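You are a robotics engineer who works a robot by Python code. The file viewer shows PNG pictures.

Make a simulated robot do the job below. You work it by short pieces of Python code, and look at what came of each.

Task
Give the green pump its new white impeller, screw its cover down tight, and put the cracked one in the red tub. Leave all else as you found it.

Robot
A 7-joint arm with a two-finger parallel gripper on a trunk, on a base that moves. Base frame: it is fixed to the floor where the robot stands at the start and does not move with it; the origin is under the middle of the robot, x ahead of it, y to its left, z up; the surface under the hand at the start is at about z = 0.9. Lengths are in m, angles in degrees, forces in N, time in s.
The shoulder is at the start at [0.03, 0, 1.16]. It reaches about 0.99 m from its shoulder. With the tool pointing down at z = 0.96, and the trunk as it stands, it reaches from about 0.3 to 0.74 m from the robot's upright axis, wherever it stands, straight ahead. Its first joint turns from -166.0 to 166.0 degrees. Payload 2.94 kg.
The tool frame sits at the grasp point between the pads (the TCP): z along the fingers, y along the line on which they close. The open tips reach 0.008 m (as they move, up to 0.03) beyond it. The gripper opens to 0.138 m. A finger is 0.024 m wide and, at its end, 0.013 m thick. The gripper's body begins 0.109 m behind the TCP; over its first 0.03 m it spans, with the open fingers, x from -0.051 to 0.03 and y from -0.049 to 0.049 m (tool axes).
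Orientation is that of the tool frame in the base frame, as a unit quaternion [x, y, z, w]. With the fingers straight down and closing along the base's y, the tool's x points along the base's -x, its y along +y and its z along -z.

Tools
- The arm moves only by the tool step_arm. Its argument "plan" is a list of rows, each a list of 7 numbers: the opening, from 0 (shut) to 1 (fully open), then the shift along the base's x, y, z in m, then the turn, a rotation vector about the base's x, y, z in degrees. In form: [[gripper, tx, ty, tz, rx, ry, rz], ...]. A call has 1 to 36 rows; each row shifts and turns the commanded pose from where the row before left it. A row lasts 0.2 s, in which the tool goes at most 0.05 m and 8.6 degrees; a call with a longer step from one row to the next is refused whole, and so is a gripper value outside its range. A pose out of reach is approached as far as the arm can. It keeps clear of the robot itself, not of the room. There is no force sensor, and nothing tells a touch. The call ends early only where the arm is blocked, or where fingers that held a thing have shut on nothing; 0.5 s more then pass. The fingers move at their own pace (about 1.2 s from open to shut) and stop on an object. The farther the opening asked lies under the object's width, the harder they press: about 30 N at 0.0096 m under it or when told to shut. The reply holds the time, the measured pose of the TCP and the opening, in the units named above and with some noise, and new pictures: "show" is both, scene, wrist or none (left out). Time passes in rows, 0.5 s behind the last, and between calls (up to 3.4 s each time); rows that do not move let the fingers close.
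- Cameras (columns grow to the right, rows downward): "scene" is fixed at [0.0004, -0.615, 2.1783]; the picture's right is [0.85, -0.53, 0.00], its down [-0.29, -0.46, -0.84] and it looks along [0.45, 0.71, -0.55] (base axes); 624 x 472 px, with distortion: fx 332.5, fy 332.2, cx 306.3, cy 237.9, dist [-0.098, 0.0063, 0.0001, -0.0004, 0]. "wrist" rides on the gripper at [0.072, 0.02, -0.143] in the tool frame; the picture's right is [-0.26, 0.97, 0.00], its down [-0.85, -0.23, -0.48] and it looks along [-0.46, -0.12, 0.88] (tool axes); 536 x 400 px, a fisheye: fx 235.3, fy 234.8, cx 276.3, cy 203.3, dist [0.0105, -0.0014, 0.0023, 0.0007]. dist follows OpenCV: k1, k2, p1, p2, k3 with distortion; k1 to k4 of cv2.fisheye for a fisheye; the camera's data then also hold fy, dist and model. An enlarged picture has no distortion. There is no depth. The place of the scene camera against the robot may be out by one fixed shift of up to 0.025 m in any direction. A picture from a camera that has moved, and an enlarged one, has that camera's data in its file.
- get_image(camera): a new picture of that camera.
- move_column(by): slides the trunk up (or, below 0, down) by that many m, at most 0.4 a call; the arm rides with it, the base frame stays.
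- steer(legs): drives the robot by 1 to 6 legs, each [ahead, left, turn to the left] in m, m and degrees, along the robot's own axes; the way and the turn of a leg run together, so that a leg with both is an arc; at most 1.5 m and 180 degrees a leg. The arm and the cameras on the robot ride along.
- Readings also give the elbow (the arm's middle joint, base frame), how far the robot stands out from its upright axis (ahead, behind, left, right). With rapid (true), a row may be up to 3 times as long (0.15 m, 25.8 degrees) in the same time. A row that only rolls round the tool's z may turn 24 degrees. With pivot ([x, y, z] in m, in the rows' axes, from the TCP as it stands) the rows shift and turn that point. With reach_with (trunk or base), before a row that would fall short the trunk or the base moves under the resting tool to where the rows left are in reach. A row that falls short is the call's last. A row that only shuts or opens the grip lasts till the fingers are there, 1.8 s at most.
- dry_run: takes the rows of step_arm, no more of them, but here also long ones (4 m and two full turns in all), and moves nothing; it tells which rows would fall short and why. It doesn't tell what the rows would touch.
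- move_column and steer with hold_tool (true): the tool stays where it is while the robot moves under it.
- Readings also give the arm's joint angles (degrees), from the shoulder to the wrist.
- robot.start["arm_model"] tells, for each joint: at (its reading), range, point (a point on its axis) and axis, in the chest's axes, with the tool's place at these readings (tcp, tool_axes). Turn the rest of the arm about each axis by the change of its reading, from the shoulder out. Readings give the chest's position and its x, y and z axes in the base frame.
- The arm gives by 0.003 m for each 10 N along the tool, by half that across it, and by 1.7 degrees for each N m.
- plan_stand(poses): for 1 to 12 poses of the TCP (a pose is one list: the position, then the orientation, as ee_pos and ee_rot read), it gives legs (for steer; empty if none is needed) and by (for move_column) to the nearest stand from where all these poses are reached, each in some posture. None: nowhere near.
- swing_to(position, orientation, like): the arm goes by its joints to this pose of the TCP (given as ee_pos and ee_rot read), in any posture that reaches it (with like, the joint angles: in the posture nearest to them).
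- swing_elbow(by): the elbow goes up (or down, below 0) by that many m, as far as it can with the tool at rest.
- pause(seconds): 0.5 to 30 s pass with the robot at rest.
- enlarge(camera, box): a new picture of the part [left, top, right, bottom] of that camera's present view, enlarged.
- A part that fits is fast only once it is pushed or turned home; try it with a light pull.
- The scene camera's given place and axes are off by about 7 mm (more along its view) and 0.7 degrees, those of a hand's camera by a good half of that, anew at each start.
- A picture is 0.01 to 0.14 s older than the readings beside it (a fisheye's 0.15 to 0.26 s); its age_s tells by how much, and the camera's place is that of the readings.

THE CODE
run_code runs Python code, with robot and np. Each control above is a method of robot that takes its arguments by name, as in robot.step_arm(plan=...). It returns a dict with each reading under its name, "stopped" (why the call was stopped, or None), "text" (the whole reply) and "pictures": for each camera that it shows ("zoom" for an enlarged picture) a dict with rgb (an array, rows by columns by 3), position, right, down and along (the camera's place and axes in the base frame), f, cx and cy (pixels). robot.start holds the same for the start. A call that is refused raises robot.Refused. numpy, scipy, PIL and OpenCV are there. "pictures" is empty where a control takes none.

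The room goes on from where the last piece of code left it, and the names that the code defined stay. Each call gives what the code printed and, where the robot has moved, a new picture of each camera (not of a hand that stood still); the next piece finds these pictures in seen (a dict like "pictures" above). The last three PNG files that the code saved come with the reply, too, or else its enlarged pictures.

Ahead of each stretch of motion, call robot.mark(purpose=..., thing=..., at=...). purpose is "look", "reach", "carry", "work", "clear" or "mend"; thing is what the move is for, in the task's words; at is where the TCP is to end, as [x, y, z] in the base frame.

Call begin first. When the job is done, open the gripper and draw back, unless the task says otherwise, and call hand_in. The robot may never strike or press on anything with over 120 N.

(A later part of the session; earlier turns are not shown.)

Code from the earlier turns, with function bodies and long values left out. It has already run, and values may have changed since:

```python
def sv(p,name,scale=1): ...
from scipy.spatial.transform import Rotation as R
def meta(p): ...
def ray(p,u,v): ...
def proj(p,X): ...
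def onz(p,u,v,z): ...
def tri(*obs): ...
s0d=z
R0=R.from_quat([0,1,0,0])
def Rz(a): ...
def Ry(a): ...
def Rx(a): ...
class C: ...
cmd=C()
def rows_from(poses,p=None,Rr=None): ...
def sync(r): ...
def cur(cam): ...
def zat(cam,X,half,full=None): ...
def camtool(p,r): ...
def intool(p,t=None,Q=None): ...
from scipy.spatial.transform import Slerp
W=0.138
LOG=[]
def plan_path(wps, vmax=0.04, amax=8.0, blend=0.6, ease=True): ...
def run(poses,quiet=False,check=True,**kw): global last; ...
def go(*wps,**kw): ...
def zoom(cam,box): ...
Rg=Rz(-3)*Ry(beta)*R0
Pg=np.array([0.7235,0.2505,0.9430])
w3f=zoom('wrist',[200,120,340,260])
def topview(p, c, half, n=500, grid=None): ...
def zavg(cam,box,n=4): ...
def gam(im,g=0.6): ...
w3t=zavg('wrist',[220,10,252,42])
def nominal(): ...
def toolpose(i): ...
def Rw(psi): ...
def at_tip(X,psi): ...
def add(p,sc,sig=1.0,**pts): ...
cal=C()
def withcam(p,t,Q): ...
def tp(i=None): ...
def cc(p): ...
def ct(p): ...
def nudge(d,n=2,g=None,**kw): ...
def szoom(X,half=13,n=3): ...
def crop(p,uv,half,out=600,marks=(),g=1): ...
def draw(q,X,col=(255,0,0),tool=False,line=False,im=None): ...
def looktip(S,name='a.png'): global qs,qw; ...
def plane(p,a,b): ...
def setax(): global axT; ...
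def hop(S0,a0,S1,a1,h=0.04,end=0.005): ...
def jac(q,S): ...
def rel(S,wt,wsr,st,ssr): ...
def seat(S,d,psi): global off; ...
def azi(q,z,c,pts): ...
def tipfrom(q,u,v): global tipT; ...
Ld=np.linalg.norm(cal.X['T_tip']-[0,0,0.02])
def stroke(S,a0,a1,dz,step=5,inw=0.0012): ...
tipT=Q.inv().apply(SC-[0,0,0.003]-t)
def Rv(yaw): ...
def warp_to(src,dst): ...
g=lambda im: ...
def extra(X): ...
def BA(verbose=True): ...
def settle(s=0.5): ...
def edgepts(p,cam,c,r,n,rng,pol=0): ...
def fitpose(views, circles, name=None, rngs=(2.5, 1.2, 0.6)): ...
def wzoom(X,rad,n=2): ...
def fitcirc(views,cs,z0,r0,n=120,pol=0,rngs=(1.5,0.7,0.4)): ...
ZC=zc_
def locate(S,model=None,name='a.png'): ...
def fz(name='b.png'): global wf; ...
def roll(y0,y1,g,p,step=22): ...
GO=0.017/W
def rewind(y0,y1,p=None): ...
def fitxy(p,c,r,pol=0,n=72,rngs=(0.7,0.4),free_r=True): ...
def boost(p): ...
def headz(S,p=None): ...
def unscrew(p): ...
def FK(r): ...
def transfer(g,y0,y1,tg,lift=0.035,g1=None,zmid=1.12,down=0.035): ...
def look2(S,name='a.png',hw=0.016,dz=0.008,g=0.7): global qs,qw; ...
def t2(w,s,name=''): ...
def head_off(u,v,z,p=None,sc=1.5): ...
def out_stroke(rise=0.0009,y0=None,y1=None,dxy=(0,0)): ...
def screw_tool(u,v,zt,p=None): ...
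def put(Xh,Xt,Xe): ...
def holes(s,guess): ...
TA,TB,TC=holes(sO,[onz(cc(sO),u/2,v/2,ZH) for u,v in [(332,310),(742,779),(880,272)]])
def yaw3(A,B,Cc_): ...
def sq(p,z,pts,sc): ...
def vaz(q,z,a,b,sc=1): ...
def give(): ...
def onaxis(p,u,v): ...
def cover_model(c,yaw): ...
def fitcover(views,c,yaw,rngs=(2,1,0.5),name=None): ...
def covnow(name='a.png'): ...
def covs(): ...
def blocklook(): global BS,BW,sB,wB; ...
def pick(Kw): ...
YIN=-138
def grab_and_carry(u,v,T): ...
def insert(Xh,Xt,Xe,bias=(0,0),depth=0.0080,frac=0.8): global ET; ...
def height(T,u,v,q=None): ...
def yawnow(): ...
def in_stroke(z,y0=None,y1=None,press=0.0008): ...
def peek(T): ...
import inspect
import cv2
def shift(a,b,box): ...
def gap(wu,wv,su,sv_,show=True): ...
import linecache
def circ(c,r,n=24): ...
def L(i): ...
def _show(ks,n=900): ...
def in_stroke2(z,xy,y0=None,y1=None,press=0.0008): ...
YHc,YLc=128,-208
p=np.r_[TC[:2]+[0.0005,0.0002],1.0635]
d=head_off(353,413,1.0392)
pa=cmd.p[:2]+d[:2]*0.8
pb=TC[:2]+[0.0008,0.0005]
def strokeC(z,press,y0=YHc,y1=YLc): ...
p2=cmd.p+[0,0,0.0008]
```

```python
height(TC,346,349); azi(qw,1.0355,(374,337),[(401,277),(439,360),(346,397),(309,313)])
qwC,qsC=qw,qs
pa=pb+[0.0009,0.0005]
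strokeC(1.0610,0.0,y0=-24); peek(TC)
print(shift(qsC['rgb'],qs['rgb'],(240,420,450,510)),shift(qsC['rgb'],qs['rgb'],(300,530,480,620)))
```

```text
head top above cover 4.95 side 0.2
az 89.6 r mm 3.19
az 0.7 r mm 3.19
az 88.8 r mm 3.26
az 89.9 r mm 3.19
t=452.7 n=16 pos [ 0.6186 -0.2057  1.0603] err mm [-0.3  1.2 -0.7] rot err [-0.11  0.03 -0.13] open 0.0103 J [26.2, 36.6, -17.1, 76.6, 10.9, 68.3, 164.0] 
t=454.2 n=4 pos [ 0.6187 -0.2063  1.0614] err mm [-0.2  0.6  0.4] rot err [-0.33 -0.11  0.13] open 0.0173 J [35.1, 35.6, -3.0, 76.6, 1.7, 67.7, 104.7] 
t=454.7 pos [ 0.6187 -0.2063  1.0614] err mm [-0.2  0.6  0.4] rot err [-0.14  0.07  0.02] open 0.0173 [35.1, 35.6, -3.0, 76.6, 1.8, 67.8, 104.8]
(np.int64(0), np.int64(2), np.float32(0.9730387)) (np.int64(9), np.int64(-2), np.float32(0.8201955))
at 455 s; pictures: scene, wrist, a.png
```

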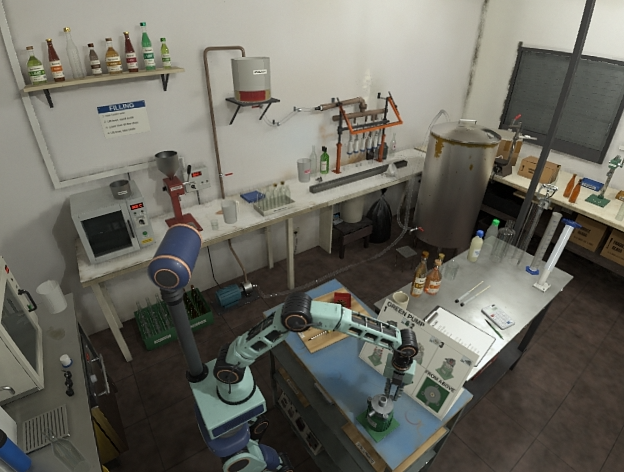

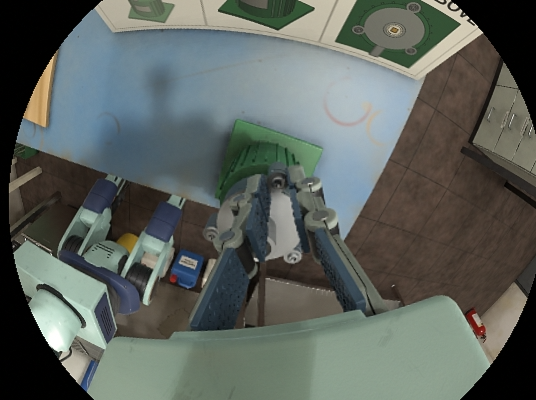

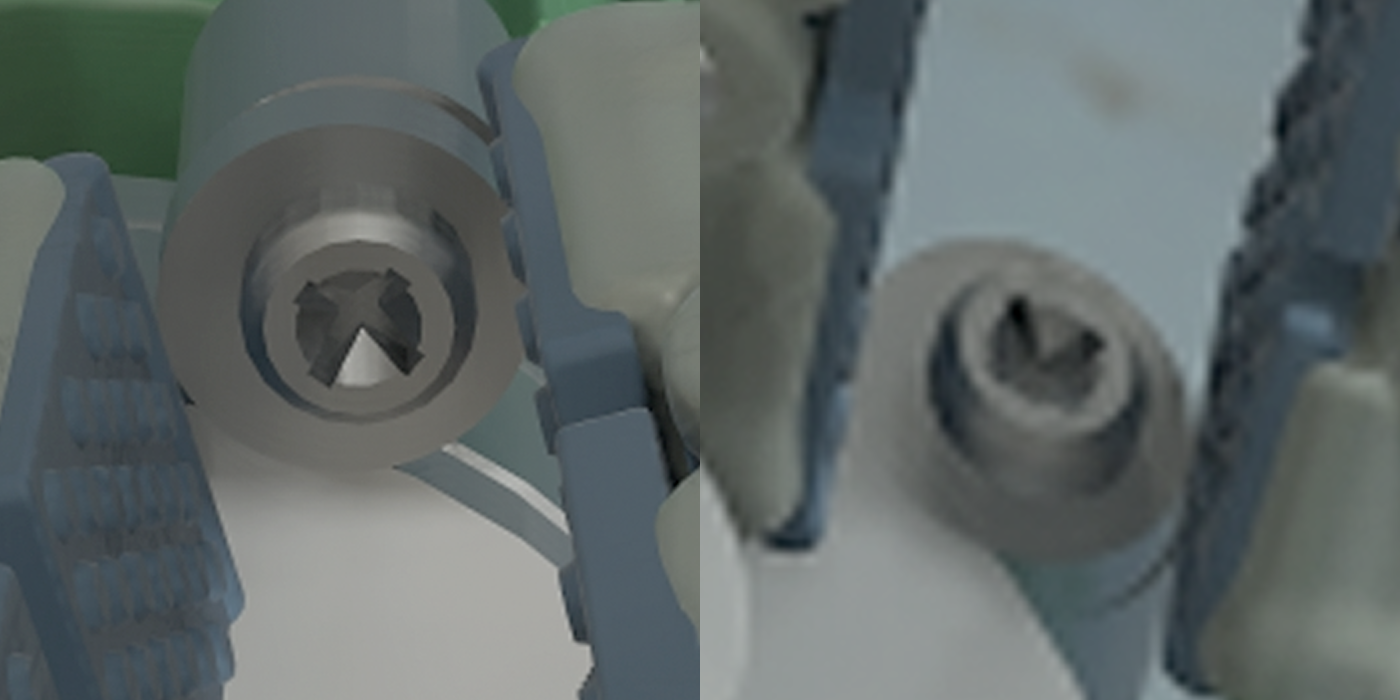

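```python
azi(qw,1.0352,(359,328),[(398,274),(416,364),(319,382),(301,293)]); XC=t2((359,328),(346,351),'headC')
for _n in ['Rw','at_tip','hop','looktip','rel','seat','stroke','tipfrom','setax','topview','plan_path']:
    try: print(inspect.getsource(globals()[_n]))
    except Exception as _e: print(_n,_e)
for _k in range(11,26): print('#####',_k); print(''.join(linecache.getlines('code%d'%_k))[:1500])
```

```text
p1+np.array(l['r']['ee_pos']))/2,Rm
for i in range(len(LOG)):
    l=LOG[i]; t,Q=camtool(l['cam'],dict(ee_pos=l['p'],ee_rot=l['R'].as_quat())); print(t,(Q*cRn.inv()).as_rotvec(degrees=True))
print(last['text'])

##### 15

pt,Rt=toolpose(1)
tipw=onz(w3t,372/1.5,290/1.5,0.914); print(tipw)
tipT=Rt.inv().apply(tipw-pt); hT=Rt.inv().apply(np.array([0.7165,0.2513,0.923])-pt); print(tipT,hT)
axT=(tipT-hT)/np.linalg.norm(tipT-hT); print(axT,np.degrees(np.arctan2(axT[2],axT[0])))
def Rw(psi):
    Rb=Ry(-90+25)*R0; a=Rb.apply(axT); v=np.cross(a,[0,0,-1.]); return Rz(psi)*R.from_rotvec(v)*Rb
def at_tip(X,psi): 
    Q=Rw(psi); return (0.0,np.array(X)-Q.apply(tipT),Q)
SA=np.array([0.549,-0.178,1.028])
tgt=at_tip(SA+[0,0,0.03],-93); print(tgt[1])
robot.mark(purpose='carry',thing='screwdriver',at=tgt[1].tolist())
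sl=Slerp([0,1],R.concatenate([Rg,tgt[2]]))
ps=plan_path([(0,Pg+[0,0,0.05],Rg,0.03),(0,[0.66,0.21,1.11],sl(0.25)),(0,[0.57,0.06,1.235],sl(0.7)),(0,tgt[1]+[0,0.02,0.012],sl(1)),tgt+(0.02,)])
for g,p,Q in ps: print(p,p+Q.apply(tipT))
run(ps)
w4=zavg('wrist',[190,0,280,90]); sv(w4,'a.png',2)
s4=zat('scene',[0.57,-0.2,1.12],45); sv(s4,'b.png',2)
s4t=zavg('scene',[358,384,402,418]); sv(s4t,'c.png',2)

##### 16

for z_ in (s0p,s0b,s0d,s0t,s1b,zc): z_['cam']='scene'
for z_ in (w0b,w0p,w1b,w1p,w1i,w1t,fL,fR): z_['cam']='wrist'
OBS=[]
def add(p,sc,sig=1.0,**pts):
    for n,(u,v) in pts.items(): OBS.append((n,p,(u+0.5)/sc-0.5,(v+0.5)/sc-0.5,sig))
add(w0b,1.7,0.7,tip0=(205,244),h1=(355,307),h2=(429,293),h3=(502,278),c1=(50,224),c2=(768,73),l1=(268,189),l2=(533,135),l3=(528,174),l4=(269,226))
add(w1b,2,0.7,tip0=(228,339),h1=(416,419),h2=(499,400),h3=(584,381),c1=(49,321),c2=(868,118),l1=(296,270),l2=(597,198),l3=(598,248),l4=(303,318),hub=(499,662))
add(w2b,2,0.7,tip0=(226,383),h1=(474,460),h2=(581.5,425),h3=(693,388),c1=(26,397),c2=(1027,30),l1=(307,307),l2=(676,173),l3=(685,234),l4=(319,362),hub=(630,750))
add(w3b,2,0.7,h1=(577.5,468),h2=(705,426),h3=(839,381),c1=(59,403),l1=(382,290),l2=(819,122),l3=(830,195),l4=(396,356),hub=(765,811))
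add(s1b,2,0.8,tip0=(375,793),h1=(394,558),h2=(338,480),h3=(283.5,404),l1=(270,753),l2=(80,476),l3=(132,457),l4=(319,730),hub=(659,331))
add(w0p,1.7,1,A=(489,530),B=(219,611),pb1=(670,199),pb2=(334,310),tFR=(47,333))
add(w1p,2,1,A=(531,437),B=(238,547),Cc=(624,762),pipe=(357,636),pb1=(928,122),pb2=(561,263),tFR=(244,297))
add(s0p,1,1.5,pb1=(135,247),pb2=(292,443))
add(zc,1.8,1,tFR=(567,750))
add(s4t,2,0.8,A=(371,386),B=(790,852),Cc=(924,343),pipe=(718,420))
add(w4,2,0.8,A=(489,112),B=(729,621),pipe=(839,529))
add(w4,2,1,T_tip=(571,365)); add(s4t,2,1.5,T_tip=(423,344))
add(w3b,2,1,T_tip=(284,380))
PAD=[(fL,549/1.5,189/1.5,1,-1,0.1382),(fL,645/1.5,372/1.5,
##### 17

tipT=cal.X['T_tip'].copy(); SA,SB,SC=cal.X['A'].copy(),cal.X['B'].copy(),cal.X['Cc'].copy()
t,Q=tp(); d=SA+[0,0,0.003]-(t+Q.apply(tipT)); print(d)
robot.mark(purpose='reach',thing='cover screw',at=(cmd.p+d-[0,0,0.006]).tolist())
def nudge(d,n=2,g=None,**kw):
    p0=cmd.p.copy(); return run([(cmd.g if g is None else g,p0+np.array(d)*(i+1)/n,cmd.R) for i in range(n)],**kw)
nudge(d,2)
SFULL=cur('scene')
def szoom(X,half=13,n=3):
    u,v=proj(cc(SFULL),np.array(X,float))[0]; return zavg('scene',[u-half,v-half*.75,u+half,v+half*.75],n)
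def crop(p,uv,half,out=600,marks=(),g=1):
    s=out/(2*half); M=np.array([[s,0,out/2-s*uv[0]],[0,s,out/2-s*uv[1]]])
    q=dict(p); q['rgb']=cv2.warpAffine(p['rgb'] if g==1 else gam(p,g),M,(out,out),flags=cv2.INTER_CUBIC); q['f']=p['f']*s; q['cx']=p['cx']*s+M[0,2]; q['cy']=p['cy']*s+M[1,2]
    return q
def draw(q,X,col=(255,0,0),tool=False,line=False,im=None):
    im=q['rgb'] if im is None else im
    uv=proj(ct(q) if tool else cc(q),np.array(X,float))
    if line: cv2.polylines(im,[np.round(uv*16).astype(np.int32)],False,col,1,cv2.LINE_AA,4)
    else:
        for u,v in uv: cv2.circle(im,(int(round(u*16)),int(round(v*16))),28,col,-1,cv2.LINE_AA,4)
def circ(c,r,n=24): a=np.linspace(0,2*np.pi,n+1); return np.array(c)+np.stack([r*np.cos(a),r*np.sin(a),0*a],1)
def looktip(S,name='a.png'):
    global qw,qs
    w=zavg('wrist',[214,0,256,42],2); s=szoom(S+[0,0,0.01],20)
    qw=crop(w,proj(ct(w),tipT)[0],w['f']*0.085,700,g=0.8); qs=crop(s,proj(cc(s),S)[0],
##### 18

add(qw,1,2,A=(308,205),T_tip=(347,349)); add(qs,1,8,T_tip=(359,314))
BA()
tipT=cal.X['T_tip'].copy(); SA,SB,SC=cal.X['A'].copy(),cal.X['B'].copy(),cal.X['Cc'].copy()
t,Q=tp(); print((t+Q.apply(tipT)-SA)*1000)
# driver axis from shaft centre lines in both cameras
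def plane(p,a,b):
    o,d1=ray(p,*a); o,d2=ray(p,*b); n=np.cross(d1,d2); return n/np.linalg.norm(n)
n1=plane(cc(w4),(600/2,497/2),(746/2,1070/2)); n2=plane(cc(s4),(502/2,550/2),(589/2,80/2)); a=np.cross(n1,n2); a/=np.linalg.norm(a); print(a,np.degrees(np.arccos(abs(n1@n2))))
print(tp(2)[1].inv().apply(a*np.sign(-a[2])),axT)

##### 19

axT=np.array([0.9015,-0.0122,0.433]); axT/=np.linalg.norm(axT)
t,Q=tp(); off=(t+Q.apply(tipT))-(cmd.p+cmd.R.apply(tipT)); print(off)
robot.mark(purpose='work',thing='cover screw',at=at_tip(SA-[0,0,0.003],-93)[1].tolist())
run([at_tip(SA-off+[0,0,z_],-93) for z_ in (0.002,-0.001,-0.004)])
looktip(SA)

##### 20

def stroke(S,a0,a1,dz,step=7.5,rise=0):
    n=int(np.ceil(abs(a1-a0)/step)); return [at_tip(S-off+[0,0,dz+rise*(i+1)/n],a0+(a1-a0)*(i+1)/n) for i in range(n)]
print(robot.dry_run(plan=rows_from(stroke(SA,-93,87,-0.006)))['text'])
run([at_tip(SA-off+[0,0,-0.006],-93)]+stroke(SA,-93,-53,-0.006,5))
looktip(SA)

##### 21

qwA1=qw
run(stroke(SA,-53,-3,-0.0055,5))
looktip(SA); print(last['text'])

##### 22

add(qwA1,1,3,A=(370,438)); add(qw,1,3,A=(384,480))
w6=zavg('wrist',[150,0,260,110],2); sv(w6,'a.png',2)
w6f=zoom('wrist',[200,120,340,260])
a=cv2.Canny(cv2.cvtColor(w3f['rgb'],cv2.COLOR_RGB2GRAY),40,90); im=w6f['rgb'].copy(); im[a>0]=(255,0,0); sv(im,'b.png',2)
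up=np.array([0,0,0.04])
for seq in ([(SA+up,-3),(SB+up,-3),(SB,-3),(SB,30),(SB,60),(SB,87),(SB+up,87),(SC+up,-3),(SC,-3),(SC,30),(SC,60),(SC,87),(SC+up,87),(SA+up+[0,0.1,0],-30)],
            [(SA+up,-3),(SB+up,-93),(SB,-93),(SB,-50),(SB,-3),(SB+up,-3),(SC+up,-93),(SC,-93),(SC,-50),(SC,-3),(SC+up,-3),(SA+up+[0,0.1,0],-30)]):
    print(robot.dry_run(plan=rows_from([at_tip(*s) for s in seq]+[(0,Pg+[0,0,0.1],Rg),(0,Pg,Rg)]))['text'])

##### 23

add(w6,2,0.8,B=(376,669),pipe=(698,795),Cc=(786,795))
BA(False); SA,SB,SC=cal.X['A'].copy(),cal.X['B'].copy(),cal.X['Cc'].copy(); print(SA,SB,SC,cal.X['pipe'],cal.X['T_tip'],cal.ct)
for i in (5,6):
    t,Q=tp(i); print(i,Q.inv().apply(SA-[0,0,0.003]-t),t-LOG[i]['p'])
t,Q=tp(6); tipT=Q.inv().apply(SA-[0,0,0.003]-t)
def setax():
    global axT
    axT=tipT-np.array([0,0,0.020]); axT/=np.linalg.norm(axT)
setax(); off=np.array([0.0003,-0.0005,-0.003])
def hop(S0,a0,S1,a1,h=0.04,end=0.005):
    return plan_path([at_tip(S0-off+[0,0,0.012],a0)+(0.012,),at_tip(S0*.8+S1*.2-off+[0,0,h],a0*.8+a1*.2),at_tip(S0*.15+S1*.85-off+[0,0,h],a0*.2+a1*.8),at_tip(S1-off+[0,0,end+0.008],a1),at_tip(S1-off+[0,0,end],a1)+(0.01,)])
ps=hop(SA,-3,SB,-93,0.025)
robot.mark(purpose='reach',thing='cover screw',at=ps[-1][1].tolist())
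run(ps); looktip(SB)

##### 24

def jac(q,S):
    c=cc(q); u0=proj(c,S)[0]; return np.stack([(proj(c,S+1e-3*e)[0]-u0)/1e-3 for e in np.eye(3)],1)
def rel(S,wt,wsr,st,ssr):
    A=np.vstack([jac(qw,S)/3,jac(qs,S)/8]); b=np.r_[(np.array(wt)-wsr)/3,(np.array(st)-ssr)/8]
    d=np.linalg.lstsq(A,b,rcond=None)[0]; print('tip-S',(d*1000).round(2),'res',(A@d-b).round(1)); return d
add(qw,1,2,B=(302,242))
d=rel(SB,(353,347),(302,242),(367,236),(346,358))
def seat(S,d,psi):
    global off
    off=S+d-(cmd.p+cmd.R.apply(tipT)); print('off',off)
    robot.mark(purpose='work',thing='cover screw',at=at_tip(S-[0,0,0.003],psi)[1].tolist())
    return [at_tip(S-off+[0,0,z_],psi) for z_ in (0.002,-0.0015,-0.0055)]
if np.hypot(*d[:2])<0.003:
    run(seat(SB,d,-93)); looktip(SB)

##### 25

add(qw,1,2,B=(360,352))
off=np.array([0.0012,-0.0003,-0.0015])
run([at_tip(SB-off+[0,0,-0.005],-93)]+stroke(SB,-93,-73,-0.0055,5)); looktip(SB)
at 455 s; pictures: none, as the robot has not moved
```

```python
azi(qw,1.0352,(359,328),[(398,274),(416,364),(319,382),(301,293)]); print(XC)
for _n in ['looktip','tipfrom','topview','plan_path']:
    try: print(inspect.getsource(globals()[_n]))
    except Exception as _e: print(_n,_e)
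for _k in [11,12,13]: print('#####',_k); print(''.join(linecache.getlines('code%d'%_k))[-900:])
```

```text
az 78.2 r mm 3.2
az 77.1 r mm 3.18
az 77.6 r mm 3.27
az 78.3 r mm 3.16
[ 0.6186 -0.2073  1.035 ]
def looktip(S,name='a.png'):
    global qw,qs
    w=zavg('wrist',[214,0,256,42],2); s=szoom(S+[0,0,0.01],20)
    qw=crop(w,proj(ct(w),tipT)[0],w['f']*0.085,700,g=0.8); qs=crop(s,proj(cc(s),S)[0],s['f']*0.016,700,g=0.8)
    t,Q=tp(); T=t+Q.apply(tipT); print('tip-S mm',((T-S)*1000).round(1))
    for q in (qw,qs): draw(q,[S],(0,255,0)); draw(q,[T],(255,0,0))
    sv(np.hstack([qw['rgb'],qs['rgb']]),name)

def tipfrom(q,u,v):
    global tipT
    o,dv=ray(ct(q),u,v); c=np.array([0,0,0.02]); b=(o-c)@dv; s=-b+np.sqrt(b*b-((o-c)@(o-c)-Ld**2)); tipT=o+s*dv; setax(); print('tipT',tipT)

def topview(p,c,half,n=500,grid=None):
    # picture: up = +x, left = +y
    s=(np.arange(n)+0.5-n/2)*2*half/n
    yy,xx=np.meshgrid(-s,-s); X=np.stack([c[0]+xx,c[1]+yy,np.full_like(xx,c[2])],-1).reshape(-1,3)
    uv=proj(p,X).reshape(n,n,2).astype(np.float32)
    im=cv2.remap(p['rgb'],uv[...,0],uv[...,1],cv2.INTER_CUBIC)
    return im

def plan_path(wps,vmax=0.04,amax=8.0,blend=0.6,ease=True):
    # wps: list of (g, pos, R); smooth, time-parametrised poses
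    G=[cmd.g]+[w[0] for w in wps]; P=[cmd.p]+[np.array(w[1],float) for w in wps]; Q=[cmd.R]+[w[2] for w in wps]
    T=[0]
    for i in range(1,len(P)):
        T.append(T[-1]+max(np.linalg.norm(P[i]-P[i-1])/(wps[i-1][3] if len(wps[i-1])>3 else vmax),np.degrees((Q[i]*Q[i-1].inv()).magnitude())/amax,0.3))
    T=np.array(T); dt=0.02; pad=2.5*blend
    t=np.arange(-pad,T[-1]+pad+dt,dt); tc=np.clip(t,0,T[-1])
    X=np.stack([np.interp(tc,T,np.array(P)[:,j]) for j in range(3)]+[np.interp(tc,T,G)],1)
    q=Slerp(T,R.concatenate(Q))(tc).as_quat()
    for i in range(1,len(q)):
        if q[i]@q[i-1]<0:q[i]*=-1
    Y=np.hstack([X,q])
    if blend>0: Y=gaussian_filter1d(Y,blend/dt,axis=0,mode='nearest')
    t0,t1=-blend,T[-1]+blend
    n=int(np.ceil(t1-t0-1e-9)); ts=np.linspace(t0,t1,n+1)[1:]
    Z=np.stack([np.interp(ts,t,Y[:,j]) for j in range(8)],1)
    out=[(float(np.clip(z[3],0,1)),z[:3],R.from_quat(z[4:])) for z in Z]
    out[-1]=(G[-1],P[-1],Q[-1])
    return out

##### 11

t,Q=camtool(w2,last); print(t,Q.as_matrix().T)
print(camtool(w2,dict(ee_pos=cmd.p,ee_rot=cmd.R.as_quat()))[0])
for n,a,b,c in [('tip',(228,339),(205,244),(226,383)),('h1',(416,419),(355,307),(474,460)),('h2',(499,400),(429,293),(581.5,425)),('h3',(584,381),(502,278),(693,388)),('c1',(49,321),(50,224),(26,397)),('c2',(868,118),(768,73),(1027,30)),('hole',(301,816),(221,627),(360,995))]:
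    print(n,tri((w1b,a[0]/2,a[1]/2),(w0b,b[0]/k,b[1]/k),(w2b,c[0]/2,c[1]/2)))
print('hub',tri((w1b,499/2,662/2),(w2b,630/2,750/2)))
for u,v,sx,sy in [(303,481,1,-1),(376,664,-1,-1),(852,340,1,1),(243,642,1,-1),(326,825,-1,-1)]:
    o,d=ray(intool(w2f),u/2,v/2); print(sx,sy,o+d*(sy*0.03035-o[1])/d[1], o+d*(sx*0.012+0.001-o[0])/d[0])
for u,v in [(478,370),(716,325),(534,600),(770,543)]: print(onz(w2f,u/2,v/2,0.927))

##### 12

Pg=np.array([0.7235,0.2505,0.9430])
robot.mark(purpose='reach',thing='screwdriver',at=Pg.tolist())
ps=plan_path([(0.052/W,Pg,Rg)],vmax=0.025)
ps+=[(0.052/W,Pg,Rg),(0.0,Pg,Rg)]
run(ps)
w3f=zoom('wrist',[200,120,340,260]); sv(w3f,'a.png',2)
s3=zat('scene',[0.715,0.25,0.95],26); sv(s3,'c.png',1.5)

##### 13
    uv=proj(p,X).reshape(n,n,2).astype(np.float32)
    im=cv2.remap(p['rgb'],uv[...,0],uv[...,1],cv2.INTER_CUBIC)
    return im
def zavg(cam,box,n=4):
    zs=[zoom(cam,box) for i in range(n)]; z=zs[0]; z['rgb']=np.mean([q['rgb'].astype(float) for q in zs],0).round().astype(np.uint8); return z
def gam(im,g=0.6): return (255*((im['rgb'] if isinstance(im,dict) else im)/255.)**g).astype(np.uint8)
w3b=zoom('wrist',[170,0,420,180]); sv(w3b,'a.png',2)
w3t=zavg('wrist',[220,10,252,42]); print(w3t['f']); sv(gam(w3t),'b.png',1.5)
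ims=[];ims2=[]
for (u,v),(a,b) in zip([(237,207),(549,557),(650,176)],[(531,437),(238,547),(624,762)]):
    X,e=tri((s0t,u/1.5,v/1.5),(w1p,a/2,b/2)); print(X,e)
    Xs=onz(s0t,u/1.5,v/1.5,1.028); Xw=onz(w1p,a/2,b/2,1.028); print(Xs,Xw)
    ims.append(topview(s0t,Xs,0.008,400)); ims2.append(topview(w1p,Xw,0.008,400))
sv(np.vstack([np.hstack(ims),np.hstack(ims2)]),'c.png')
at 455 s; pictures: none, as the robot has not moved
```

```python
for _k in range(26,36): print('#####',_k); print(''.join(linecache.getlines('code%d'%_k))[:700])
for _i in range(0,20):
    _l=LOG[_i]; _r=_l['r']; print(_i,_r['time'],np.round(_l['p'],4),np.round((np.array(_r['ee_pos'])-_l['p'])*1e3,1),np.round((R.from_quat(_r['ee_rot'])*_l['R'].inv()).as_rotvec(degrees=True),2),_r['opening'],np.round(_r['joint angles']).astype(int))
```

```text
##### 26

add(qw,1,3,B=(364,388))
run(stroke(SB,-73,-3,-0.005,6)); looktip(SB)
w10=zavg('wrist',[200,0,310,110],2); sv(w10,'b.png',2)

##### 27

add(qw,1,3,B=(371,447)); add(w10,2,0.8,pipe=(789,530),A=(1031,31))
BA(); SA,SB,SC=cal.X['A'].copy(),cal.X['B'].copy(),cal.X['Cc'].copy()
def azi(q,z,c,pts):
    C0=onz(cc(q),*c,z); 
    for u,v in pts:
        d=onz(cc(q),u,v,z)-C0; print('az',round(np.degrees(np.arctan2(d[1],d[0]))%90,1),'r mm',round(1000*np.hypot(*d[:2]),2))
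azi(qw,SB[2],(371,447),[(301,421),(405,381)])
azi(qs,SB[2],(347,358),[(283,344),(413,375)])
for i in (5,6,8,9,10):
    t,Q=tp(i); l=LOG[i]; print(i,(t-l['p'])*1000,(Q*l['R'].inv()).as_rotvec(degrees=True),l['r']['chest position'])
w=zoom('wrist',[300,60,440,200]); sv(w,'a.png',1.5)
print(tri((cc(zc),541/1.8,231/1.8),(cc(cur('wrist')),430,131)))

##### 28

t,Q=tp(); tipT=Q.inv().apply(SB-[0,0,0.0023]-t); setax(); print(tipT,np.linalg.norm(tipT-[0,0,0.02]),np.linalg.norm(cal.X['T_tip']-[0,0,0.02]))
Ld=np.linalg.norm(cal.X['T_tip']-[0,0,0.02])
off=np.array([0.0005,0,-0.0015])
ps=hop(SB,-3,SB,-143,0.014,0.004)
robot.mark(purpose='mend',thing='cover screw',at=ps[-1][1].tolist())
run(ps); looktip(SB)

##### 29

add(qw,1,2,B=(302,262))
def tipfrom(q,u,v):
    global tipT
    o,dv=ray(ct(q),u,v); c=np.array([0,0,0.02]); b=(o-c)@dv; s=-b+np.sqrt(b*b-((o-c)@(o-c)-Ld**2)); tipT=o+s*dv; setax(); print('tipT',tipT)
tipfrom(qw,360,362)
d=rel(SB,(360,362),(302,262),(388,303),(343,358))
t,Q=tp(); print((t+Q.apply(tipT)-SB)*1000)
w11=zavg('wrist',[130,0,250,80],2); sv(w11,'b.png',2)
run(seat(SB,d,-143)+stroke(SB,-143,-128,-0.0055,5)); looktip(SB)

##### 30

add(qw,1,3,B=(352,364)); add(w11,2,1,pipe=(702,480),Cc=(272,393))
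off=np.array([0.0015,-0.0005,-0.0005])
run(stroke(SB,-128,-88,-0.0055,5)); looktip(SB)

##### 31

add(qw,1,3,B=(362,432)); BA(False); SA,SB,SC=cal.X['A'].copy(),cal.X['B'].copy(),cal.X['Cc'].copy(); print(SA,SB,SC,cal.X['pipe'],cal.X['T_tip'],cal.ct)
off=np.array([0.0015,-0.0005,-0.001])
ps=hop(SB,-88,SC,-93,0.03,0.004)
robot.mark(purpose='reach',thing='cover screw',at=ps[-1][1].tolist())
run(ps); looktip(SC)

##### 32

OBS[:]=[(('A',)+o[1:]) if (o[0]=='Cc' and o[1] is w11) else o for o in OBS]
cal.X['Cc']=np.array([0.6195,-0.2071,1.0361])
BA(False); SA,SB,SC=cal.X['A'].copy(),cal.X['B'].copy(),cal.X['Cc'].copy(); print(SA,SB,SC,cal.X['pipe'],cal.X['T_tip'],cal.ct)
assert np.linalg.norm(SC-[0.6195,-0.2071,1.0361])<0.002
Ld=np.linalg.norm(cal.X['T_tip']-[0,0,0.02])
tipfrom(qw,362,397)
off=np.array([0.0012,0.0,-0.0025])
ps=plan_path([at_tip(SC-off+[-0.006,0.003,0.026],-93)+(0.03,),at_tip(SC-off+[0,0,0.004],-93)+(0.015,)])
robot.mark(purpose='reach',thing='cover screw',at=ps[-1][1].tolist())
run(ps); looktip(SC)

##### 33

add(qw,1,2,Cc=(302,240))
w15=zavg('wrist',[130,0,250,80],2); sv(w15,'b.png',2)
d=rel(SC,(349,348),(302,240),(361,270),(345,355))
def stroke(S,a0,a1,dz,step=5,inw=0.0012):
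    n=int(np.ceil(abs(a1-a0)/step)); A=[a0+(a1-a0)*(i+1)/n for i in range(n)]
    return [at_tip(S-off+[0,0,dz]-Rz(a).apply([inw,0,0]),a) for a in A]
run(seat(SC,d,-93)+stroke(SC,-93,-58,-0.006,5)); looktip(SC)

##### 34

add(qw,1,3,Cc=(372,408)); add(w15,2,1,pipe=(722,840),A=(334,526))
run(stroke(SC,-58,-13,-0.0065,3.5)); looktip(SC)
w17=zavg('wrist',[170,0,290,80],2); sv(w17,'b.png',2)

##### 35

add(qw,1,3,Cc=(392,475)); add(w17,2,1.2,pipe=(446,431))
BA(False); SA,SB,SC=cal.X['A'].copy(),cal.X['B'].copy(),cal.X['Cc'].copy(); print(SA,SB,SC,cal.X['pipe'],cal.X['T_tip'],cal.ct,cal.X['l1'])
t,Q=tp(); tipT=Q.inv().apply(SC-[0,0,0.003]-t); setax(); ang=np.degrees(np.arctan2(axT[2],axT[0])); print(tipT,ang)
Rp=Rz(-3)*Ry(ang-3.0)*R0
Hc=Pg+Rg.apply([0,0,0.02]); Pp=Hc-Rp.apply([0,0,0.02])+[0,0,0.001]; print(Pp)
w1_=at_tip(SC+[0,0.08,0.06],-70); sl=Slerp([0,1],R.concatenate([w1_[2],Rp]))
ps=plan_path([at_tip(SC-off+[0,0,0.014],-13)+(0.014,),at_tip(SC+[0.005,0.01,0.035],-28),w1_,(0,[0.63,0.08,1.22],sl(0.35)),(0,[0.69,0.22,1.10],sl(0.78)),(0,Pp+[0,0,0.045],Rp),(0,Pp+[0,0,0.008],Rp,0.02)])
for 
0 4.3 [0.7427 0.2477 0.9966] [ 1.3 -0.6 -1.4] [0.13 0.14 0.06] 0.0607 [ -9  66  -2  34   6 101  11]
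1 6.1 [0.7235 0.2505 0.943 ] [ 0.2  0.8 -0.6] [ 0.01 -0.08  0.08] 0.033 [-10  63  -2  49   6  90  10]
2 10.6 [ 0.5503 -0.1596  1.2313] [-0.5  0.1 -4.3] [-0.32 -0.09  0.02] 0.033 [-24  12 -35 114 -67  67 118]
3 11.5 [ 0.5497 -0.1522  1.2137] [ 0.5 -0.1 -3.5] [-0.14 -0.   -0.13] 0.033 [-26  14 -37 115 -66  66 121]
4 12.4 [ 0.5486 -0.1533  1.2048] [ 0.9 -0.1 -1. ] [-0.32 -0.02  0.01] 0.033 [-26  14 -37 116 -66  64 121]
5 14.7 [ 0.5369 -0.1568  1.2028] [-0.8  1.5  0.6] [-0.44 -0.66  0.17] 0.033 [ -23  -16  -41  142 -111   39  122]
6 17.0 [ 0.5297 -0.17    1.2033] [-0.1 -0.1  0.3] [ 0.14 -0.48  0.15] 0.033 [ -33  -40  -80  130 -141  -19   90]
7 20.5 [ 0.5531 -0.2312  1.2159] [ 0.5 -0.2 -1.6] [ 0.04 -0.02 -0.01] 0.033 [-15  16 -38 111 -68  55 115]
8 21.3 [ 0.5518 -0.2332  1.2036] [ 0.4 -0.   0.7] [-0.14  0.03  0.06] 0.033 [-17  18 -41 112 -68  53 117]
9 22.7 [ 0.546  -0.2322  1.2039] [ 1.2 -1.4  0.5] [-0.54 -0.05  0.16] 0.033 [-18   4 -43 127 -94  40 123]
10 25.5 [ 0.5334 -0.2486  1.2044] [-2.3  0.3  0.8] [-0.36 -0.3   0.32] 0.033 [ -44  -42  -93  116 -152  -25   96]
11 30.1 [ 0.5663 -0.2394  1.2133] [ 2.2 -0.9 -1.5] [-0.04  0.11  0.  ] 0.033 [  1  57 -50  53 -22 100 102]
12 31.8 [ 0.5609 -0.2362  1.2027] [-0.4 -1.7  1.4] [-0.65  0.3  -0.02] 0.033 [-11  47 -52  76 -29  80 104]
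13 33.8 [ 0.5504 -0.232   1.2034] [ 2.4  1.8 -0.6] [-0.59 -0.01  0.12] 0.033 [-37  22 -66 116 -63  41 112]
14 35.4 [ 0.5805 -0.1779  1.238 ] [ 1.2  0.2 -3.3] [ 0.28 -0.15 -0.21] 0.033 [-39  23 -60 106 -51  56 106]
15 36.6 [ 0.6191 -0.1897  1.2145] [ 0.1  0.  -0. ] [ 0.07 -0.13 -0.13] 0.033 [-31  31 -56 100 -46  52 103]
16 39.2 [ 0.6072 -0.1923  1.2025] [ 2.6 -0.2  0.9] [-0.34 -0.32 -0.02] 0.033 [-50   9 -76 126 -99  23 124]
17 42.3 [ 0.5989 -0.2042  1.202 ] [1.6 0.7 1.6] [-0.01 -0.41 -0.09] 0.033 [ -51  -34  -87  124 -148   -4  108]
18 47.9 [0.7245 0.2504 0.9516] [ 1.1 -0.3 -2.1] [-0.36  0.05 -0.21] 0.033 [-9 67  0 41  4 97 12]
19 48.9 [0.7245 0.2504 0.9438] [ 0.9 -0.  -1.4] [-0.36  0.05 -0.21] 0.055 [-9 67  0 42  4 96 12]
at 455 s; pictures: none, as the robot has not moved
```

```python
sD=zavg('scene',[305,310,353,346],4)
ims=[topview(cc(p_),[0.66,0.255,0.923],0.13,900)[:,300:600] for p_ in (s0d,sD)]
e_=cv2.Canny(cv2.cvtColor(ims[0],cv2.COLOR_RGB2GRAY),40,90); im=ims[1].copy(); im[e_>0]=(255,0,0)
sv(np.hstack(ims+[im]),'a.png')
sRef=zavg('scene',[356,392,404,446],5); sv(sRef,'b.png',1.5)
print(Pg,Rg.as_quat(),tipT,Ld,cal.X['T_tip'])
```

```text
[0.7235 0.2505 0.943 ] [ 0.0257  0.9813  0.005  -0.1907] [ 0.1424 -0.0023  0.0958] 0.16302325242775415 [ 0.1483 -0.0024  0.0898]
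at 455 s; pictures: a.png, b.png
```

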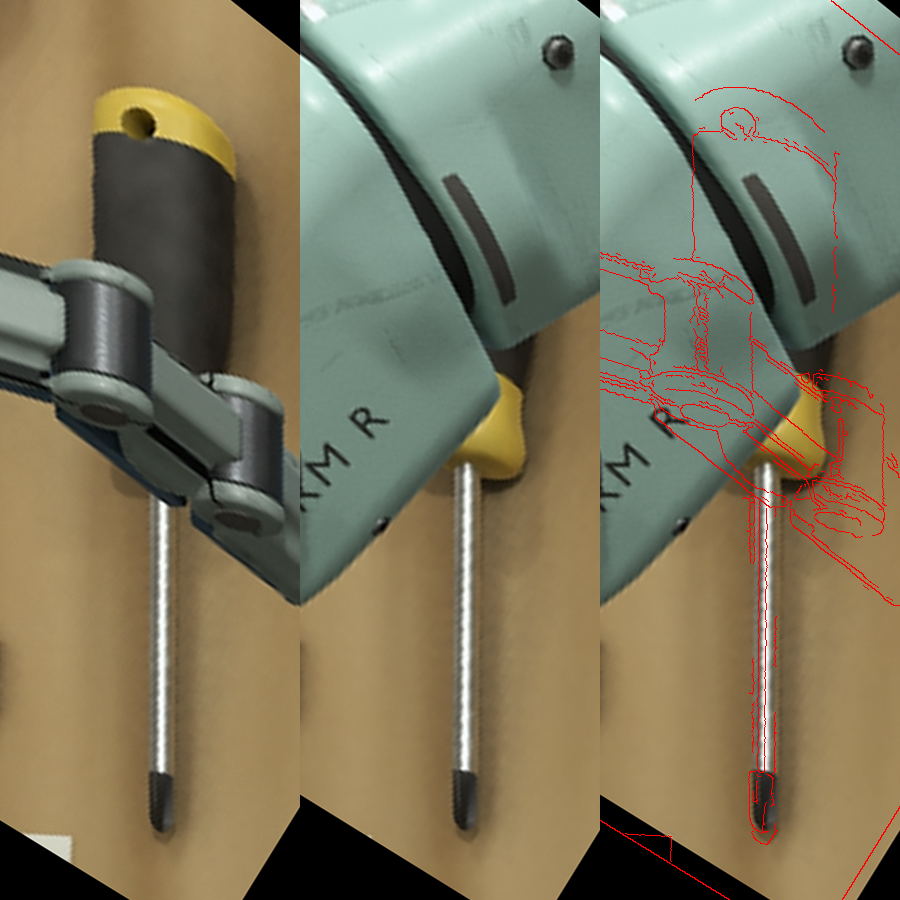

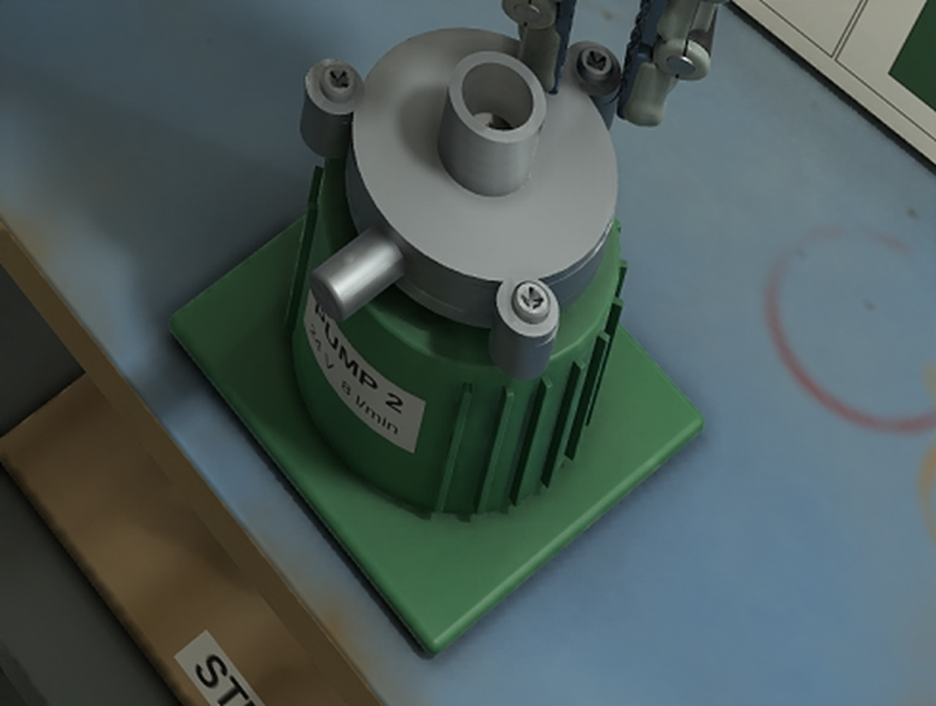

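```python
robot.mark(purpose='reach',thing='screwdriver',at=Pg.tolist())
p0=cmd.p.copy(); RR=lambda y,t_: Rz(y)*Ry(t_)*R0; tz=Rg.apply([0,0,1.])
ps=plan_path([(GO,p0+[0,0,0.012],RR(-143.3,0),0.015),(GO,p0+[0,0,0.045],RR(-133,0),0.025),(0.025/W,[0.615,-0.11,1.14],RR(-98,0)),(0.045/W,[0.64,0.10,1.125],RR(-50,8)),(0.056/W,[0.725,0.225,1.05],RR(-14,19)),(0.056/W,Pg-0.055*tz,Rg),(0.054/W,Pg,Rg,0.022)],amax=8.4,vmax=0.045)
ps+=[(0.054/W,Pg,Rg),(0.0,Pg,Rg)]
run(ps); settle()
wt=zavg('wrist',[220,10,252,42]); sv(np.hstack([gam(w3t),gam(wt)]),'b.png',1.3)
wg=zoom('wrist',[200,120,340,260]); sv(np.hstack([w3f['rgb'],wg['rgb']]),'a.png',1.3)
```

```text
t=460.4 n=24 pos [0.7247 0.2501 0.9441] err mm [ 1.2 -0.4  1.1] rot err [-0.14  0.04 -0.13] open 0.0334 J [1.6, 65.3, 27.0, 48.9, -17.8, 91.0, 21.2] 
t=460.9 pos [0.7246 0.2501 0.9441] err mm [ 1.1 -0.4  1.1] rot err [-0.14  0.04 -0.13] open 0.0334 [1.6, 65.3, 27.0, 48.9, -17.8, 91.0, 21.2]
at 461 s; pictures: scene, wrist, b.png, a.png
```

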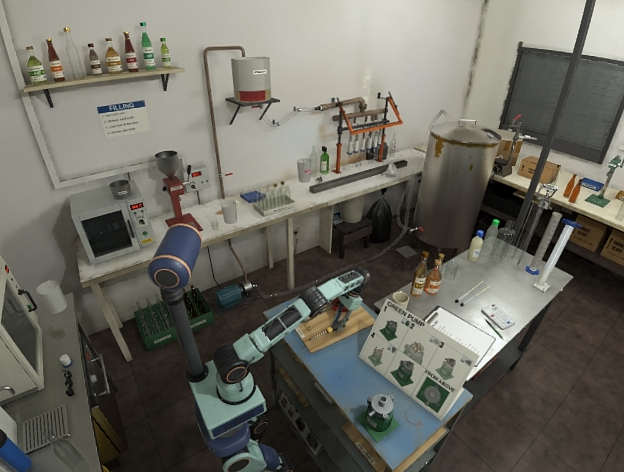

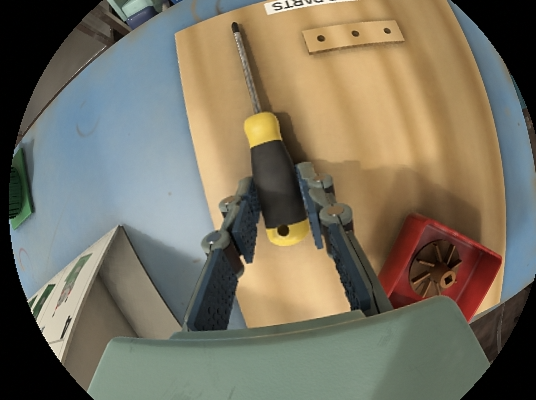

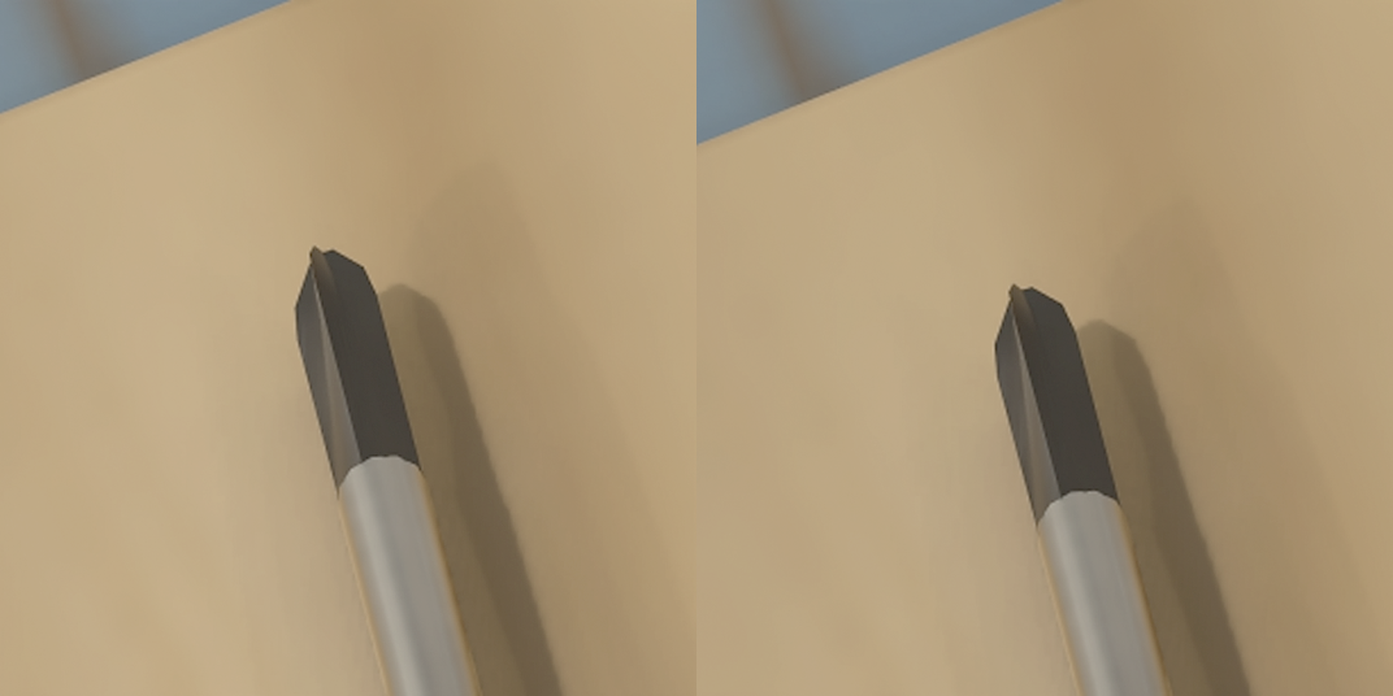

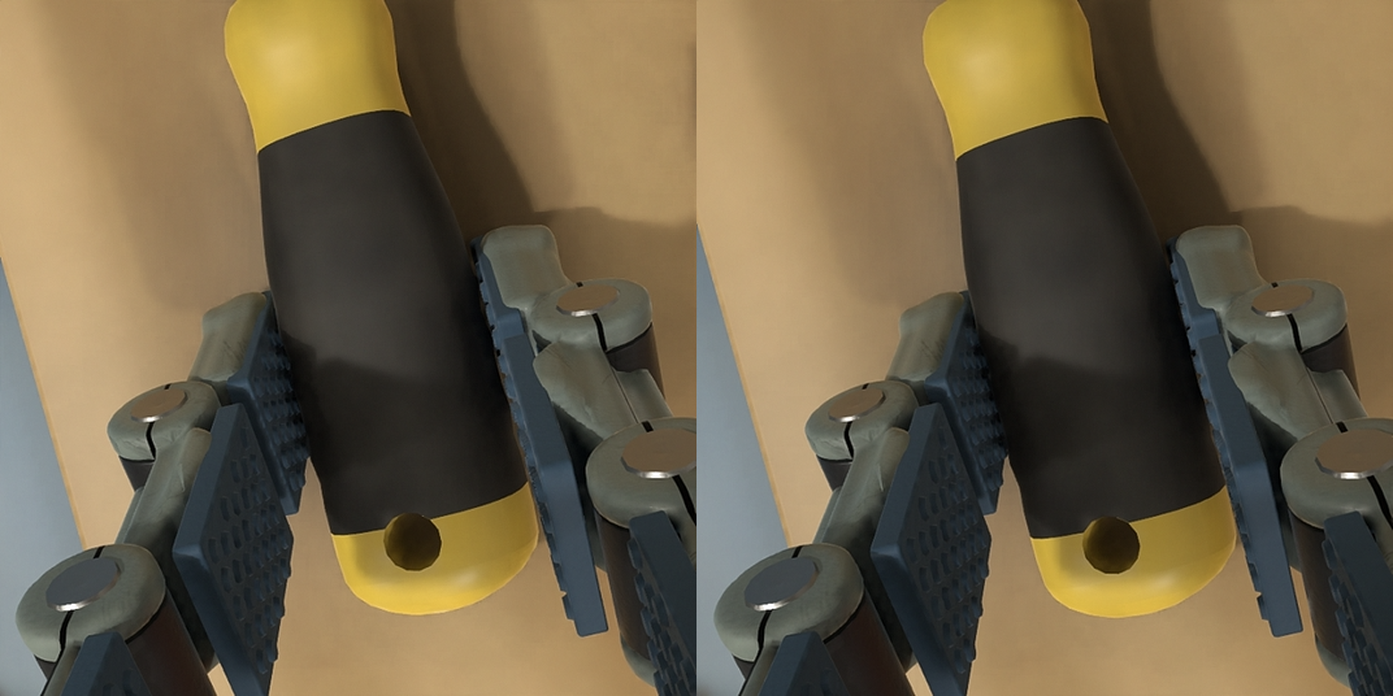

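```python
Ld=0.1633
tipfrom(wt,324/1.3,290/1.3)
SA=np.array([0.5477,-0.1702,1.0353]); SB=np.array([0.5507,-0.2501,1.0353]); SC=np.array([0.6183,-0.2074,1.0353])
off=np.array([0.0003,0,-0.002])
tgt=at_tip(SA-off+[0,0,0.006],-84); print(tgt[1])
robot.mark(purpose='carry',thing='screwdriver',at=tgt[1].tolist())
sl=Slerp([0,1],R.concatenate([Rg,tgt[2]]))
ps=plan_path([(0,Pg+[0,0,0.05],Rg,0.03),(0,[0.66,0.21,1.11],sl(0.25)),(0,[0.57,0.06,1.235],sl(0.7)),(0,tgt[1]+[0,0.03,0.03],sl(1)),(0,tgt[1]+[0,0,0.012],sl(1),0.025),tgt+(0.012,)])
print(np.array([p_+Q_.apply(tipT) for g_,p_,Q_ in ps]))
run(ps); settle(); looktip(SA)
```

```text
tipT [ 0.1469 -0.0032  0.0912]
[ 0.5453 -0.1523  1.2153]
[[ 0.5531  0.2562  0.9279]
 [ 0.5514  0.2562  0.9534]
 [ 0.5427  0.2557  0.9758]
 [ 0.5308  0.2539  0.9938]
 [ 0.5204  0.2501  1.0111]
 [ 0.5129  0.2413  1.0248]
 [ 0.509   0.2241  1.032 ]
 [ 0.5071  0.2029  1.0376]
 [ 0.5065  0.1796  1.0441]
 [ 0.5068  0.1542  1.0518]
 [ 0.5078  0.1268  1.0609]
 [ 0.51    0.0958  1.0698]
 [ 0.516   0.0554  1.0721]
 [ 0.5245  0.0082  1.0703]
 [ 0.5329 -0.0408  1.0696]
 [ 0.5406 -0.0905  1.0704]
 [ 0.5459 -0.1341  1.0692]
 [ 0.5473 -0.1597  1.0601]
 [ 0.5474 -0.1692  1.0491]
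 [ 0.5474 -0.1702  1.0433]]
t=465.4 n=20 pos [ 0.5443 -0.1532  1.2126] err mm [-1.  -0.9 -2.7] rot err [ 0.13 -0.1  -0.04] open 0.0334 J [11.8, 4.1, 3.9, 123.3, -76.8, 63.6, 122.3] 
t=465.9 pos [ 0.5444 -0.153   1.2127] err mm [-0.9 -0.7 -2.6] rot err [ 0.13 -0.1  -0.04] open 0.0334 [11.8, 4.1, 4.0, 123.3, -76.7, 63.6, 122.2]
tip-S mm [-1.1  0.2  6.4]
at 466 s; pictures: scene, wrist, a.png
```

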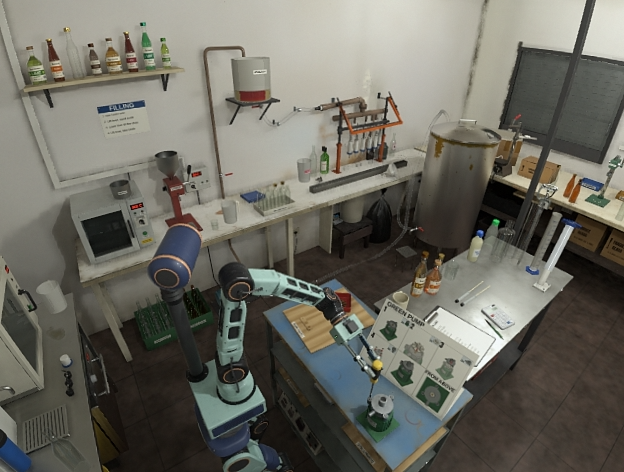

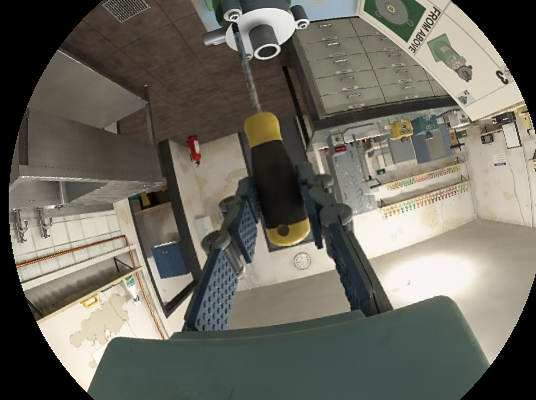

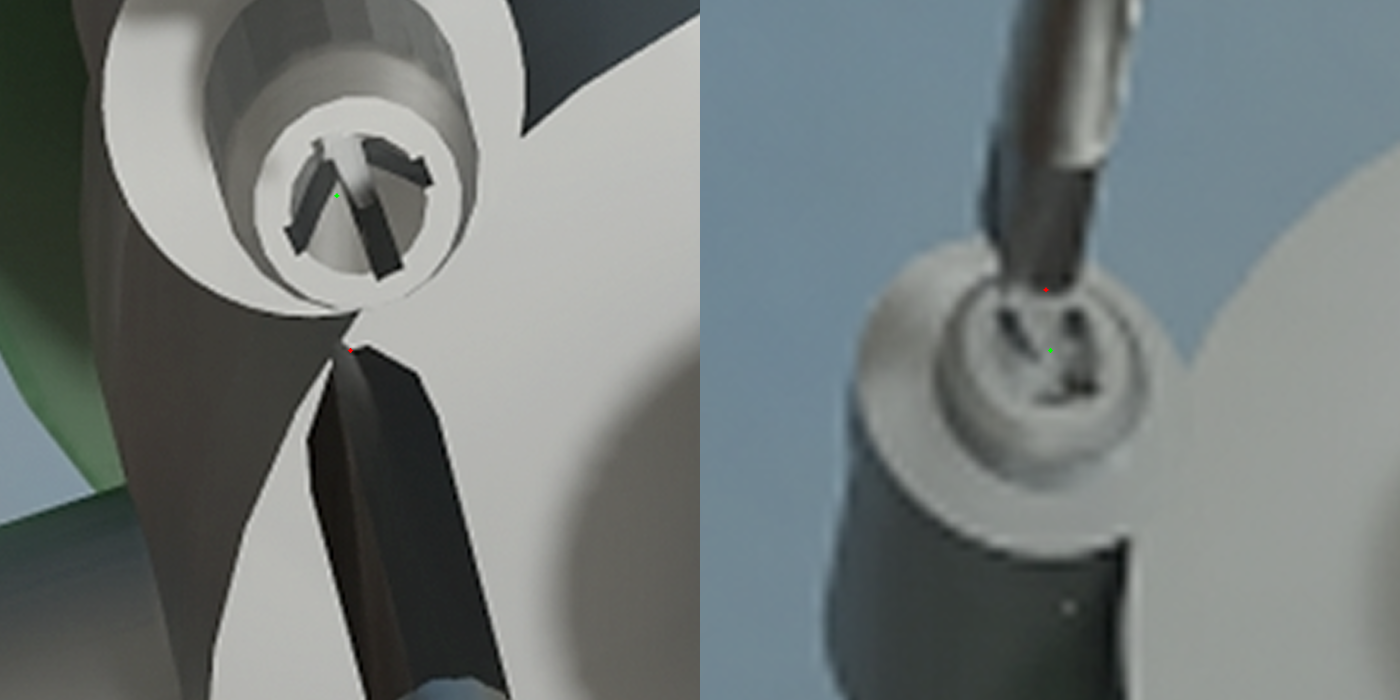

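```python
d=rel(SA,(349,350),(360,204),(332,302),(347,347))
assert np.hypot(*d[:2])<0.003
run(seat(SA,d,-84)); settle(); looktip(SA)
sRef=zavg('scene',[356,392,404,446],5)
```

```text
tip-S [-1.98  0.13  5.7 ] res [ 0.1  0.  -0.4  0.1]
off [-0.0017  0.0001 -0.0023]
t=466.7 n=3 pos [ 0.5461 -0.1526  1.2032] err mm [-1.2 -0.2 -0.9] rot err [ 0.08  0.07 -0.06] open 0.0334 J [11.7, 5.5, 3.9, 123.6, -77.7, 63.4, 124.0] 
t=467.2 pos [ 0.5461 -0.1526  1.2032] err mm [-1.2 -0.2 -0.9] rot err [ 0.08  0.07 -0.06] open 0.0334 [11.7, 5.5, 3.9, 123.6, -77.7, 63.4, 124.0]
tip-S mm [ 0.2 -1.1 -3.1]
at 467 s; pictures: scene, wrist, a.png
```

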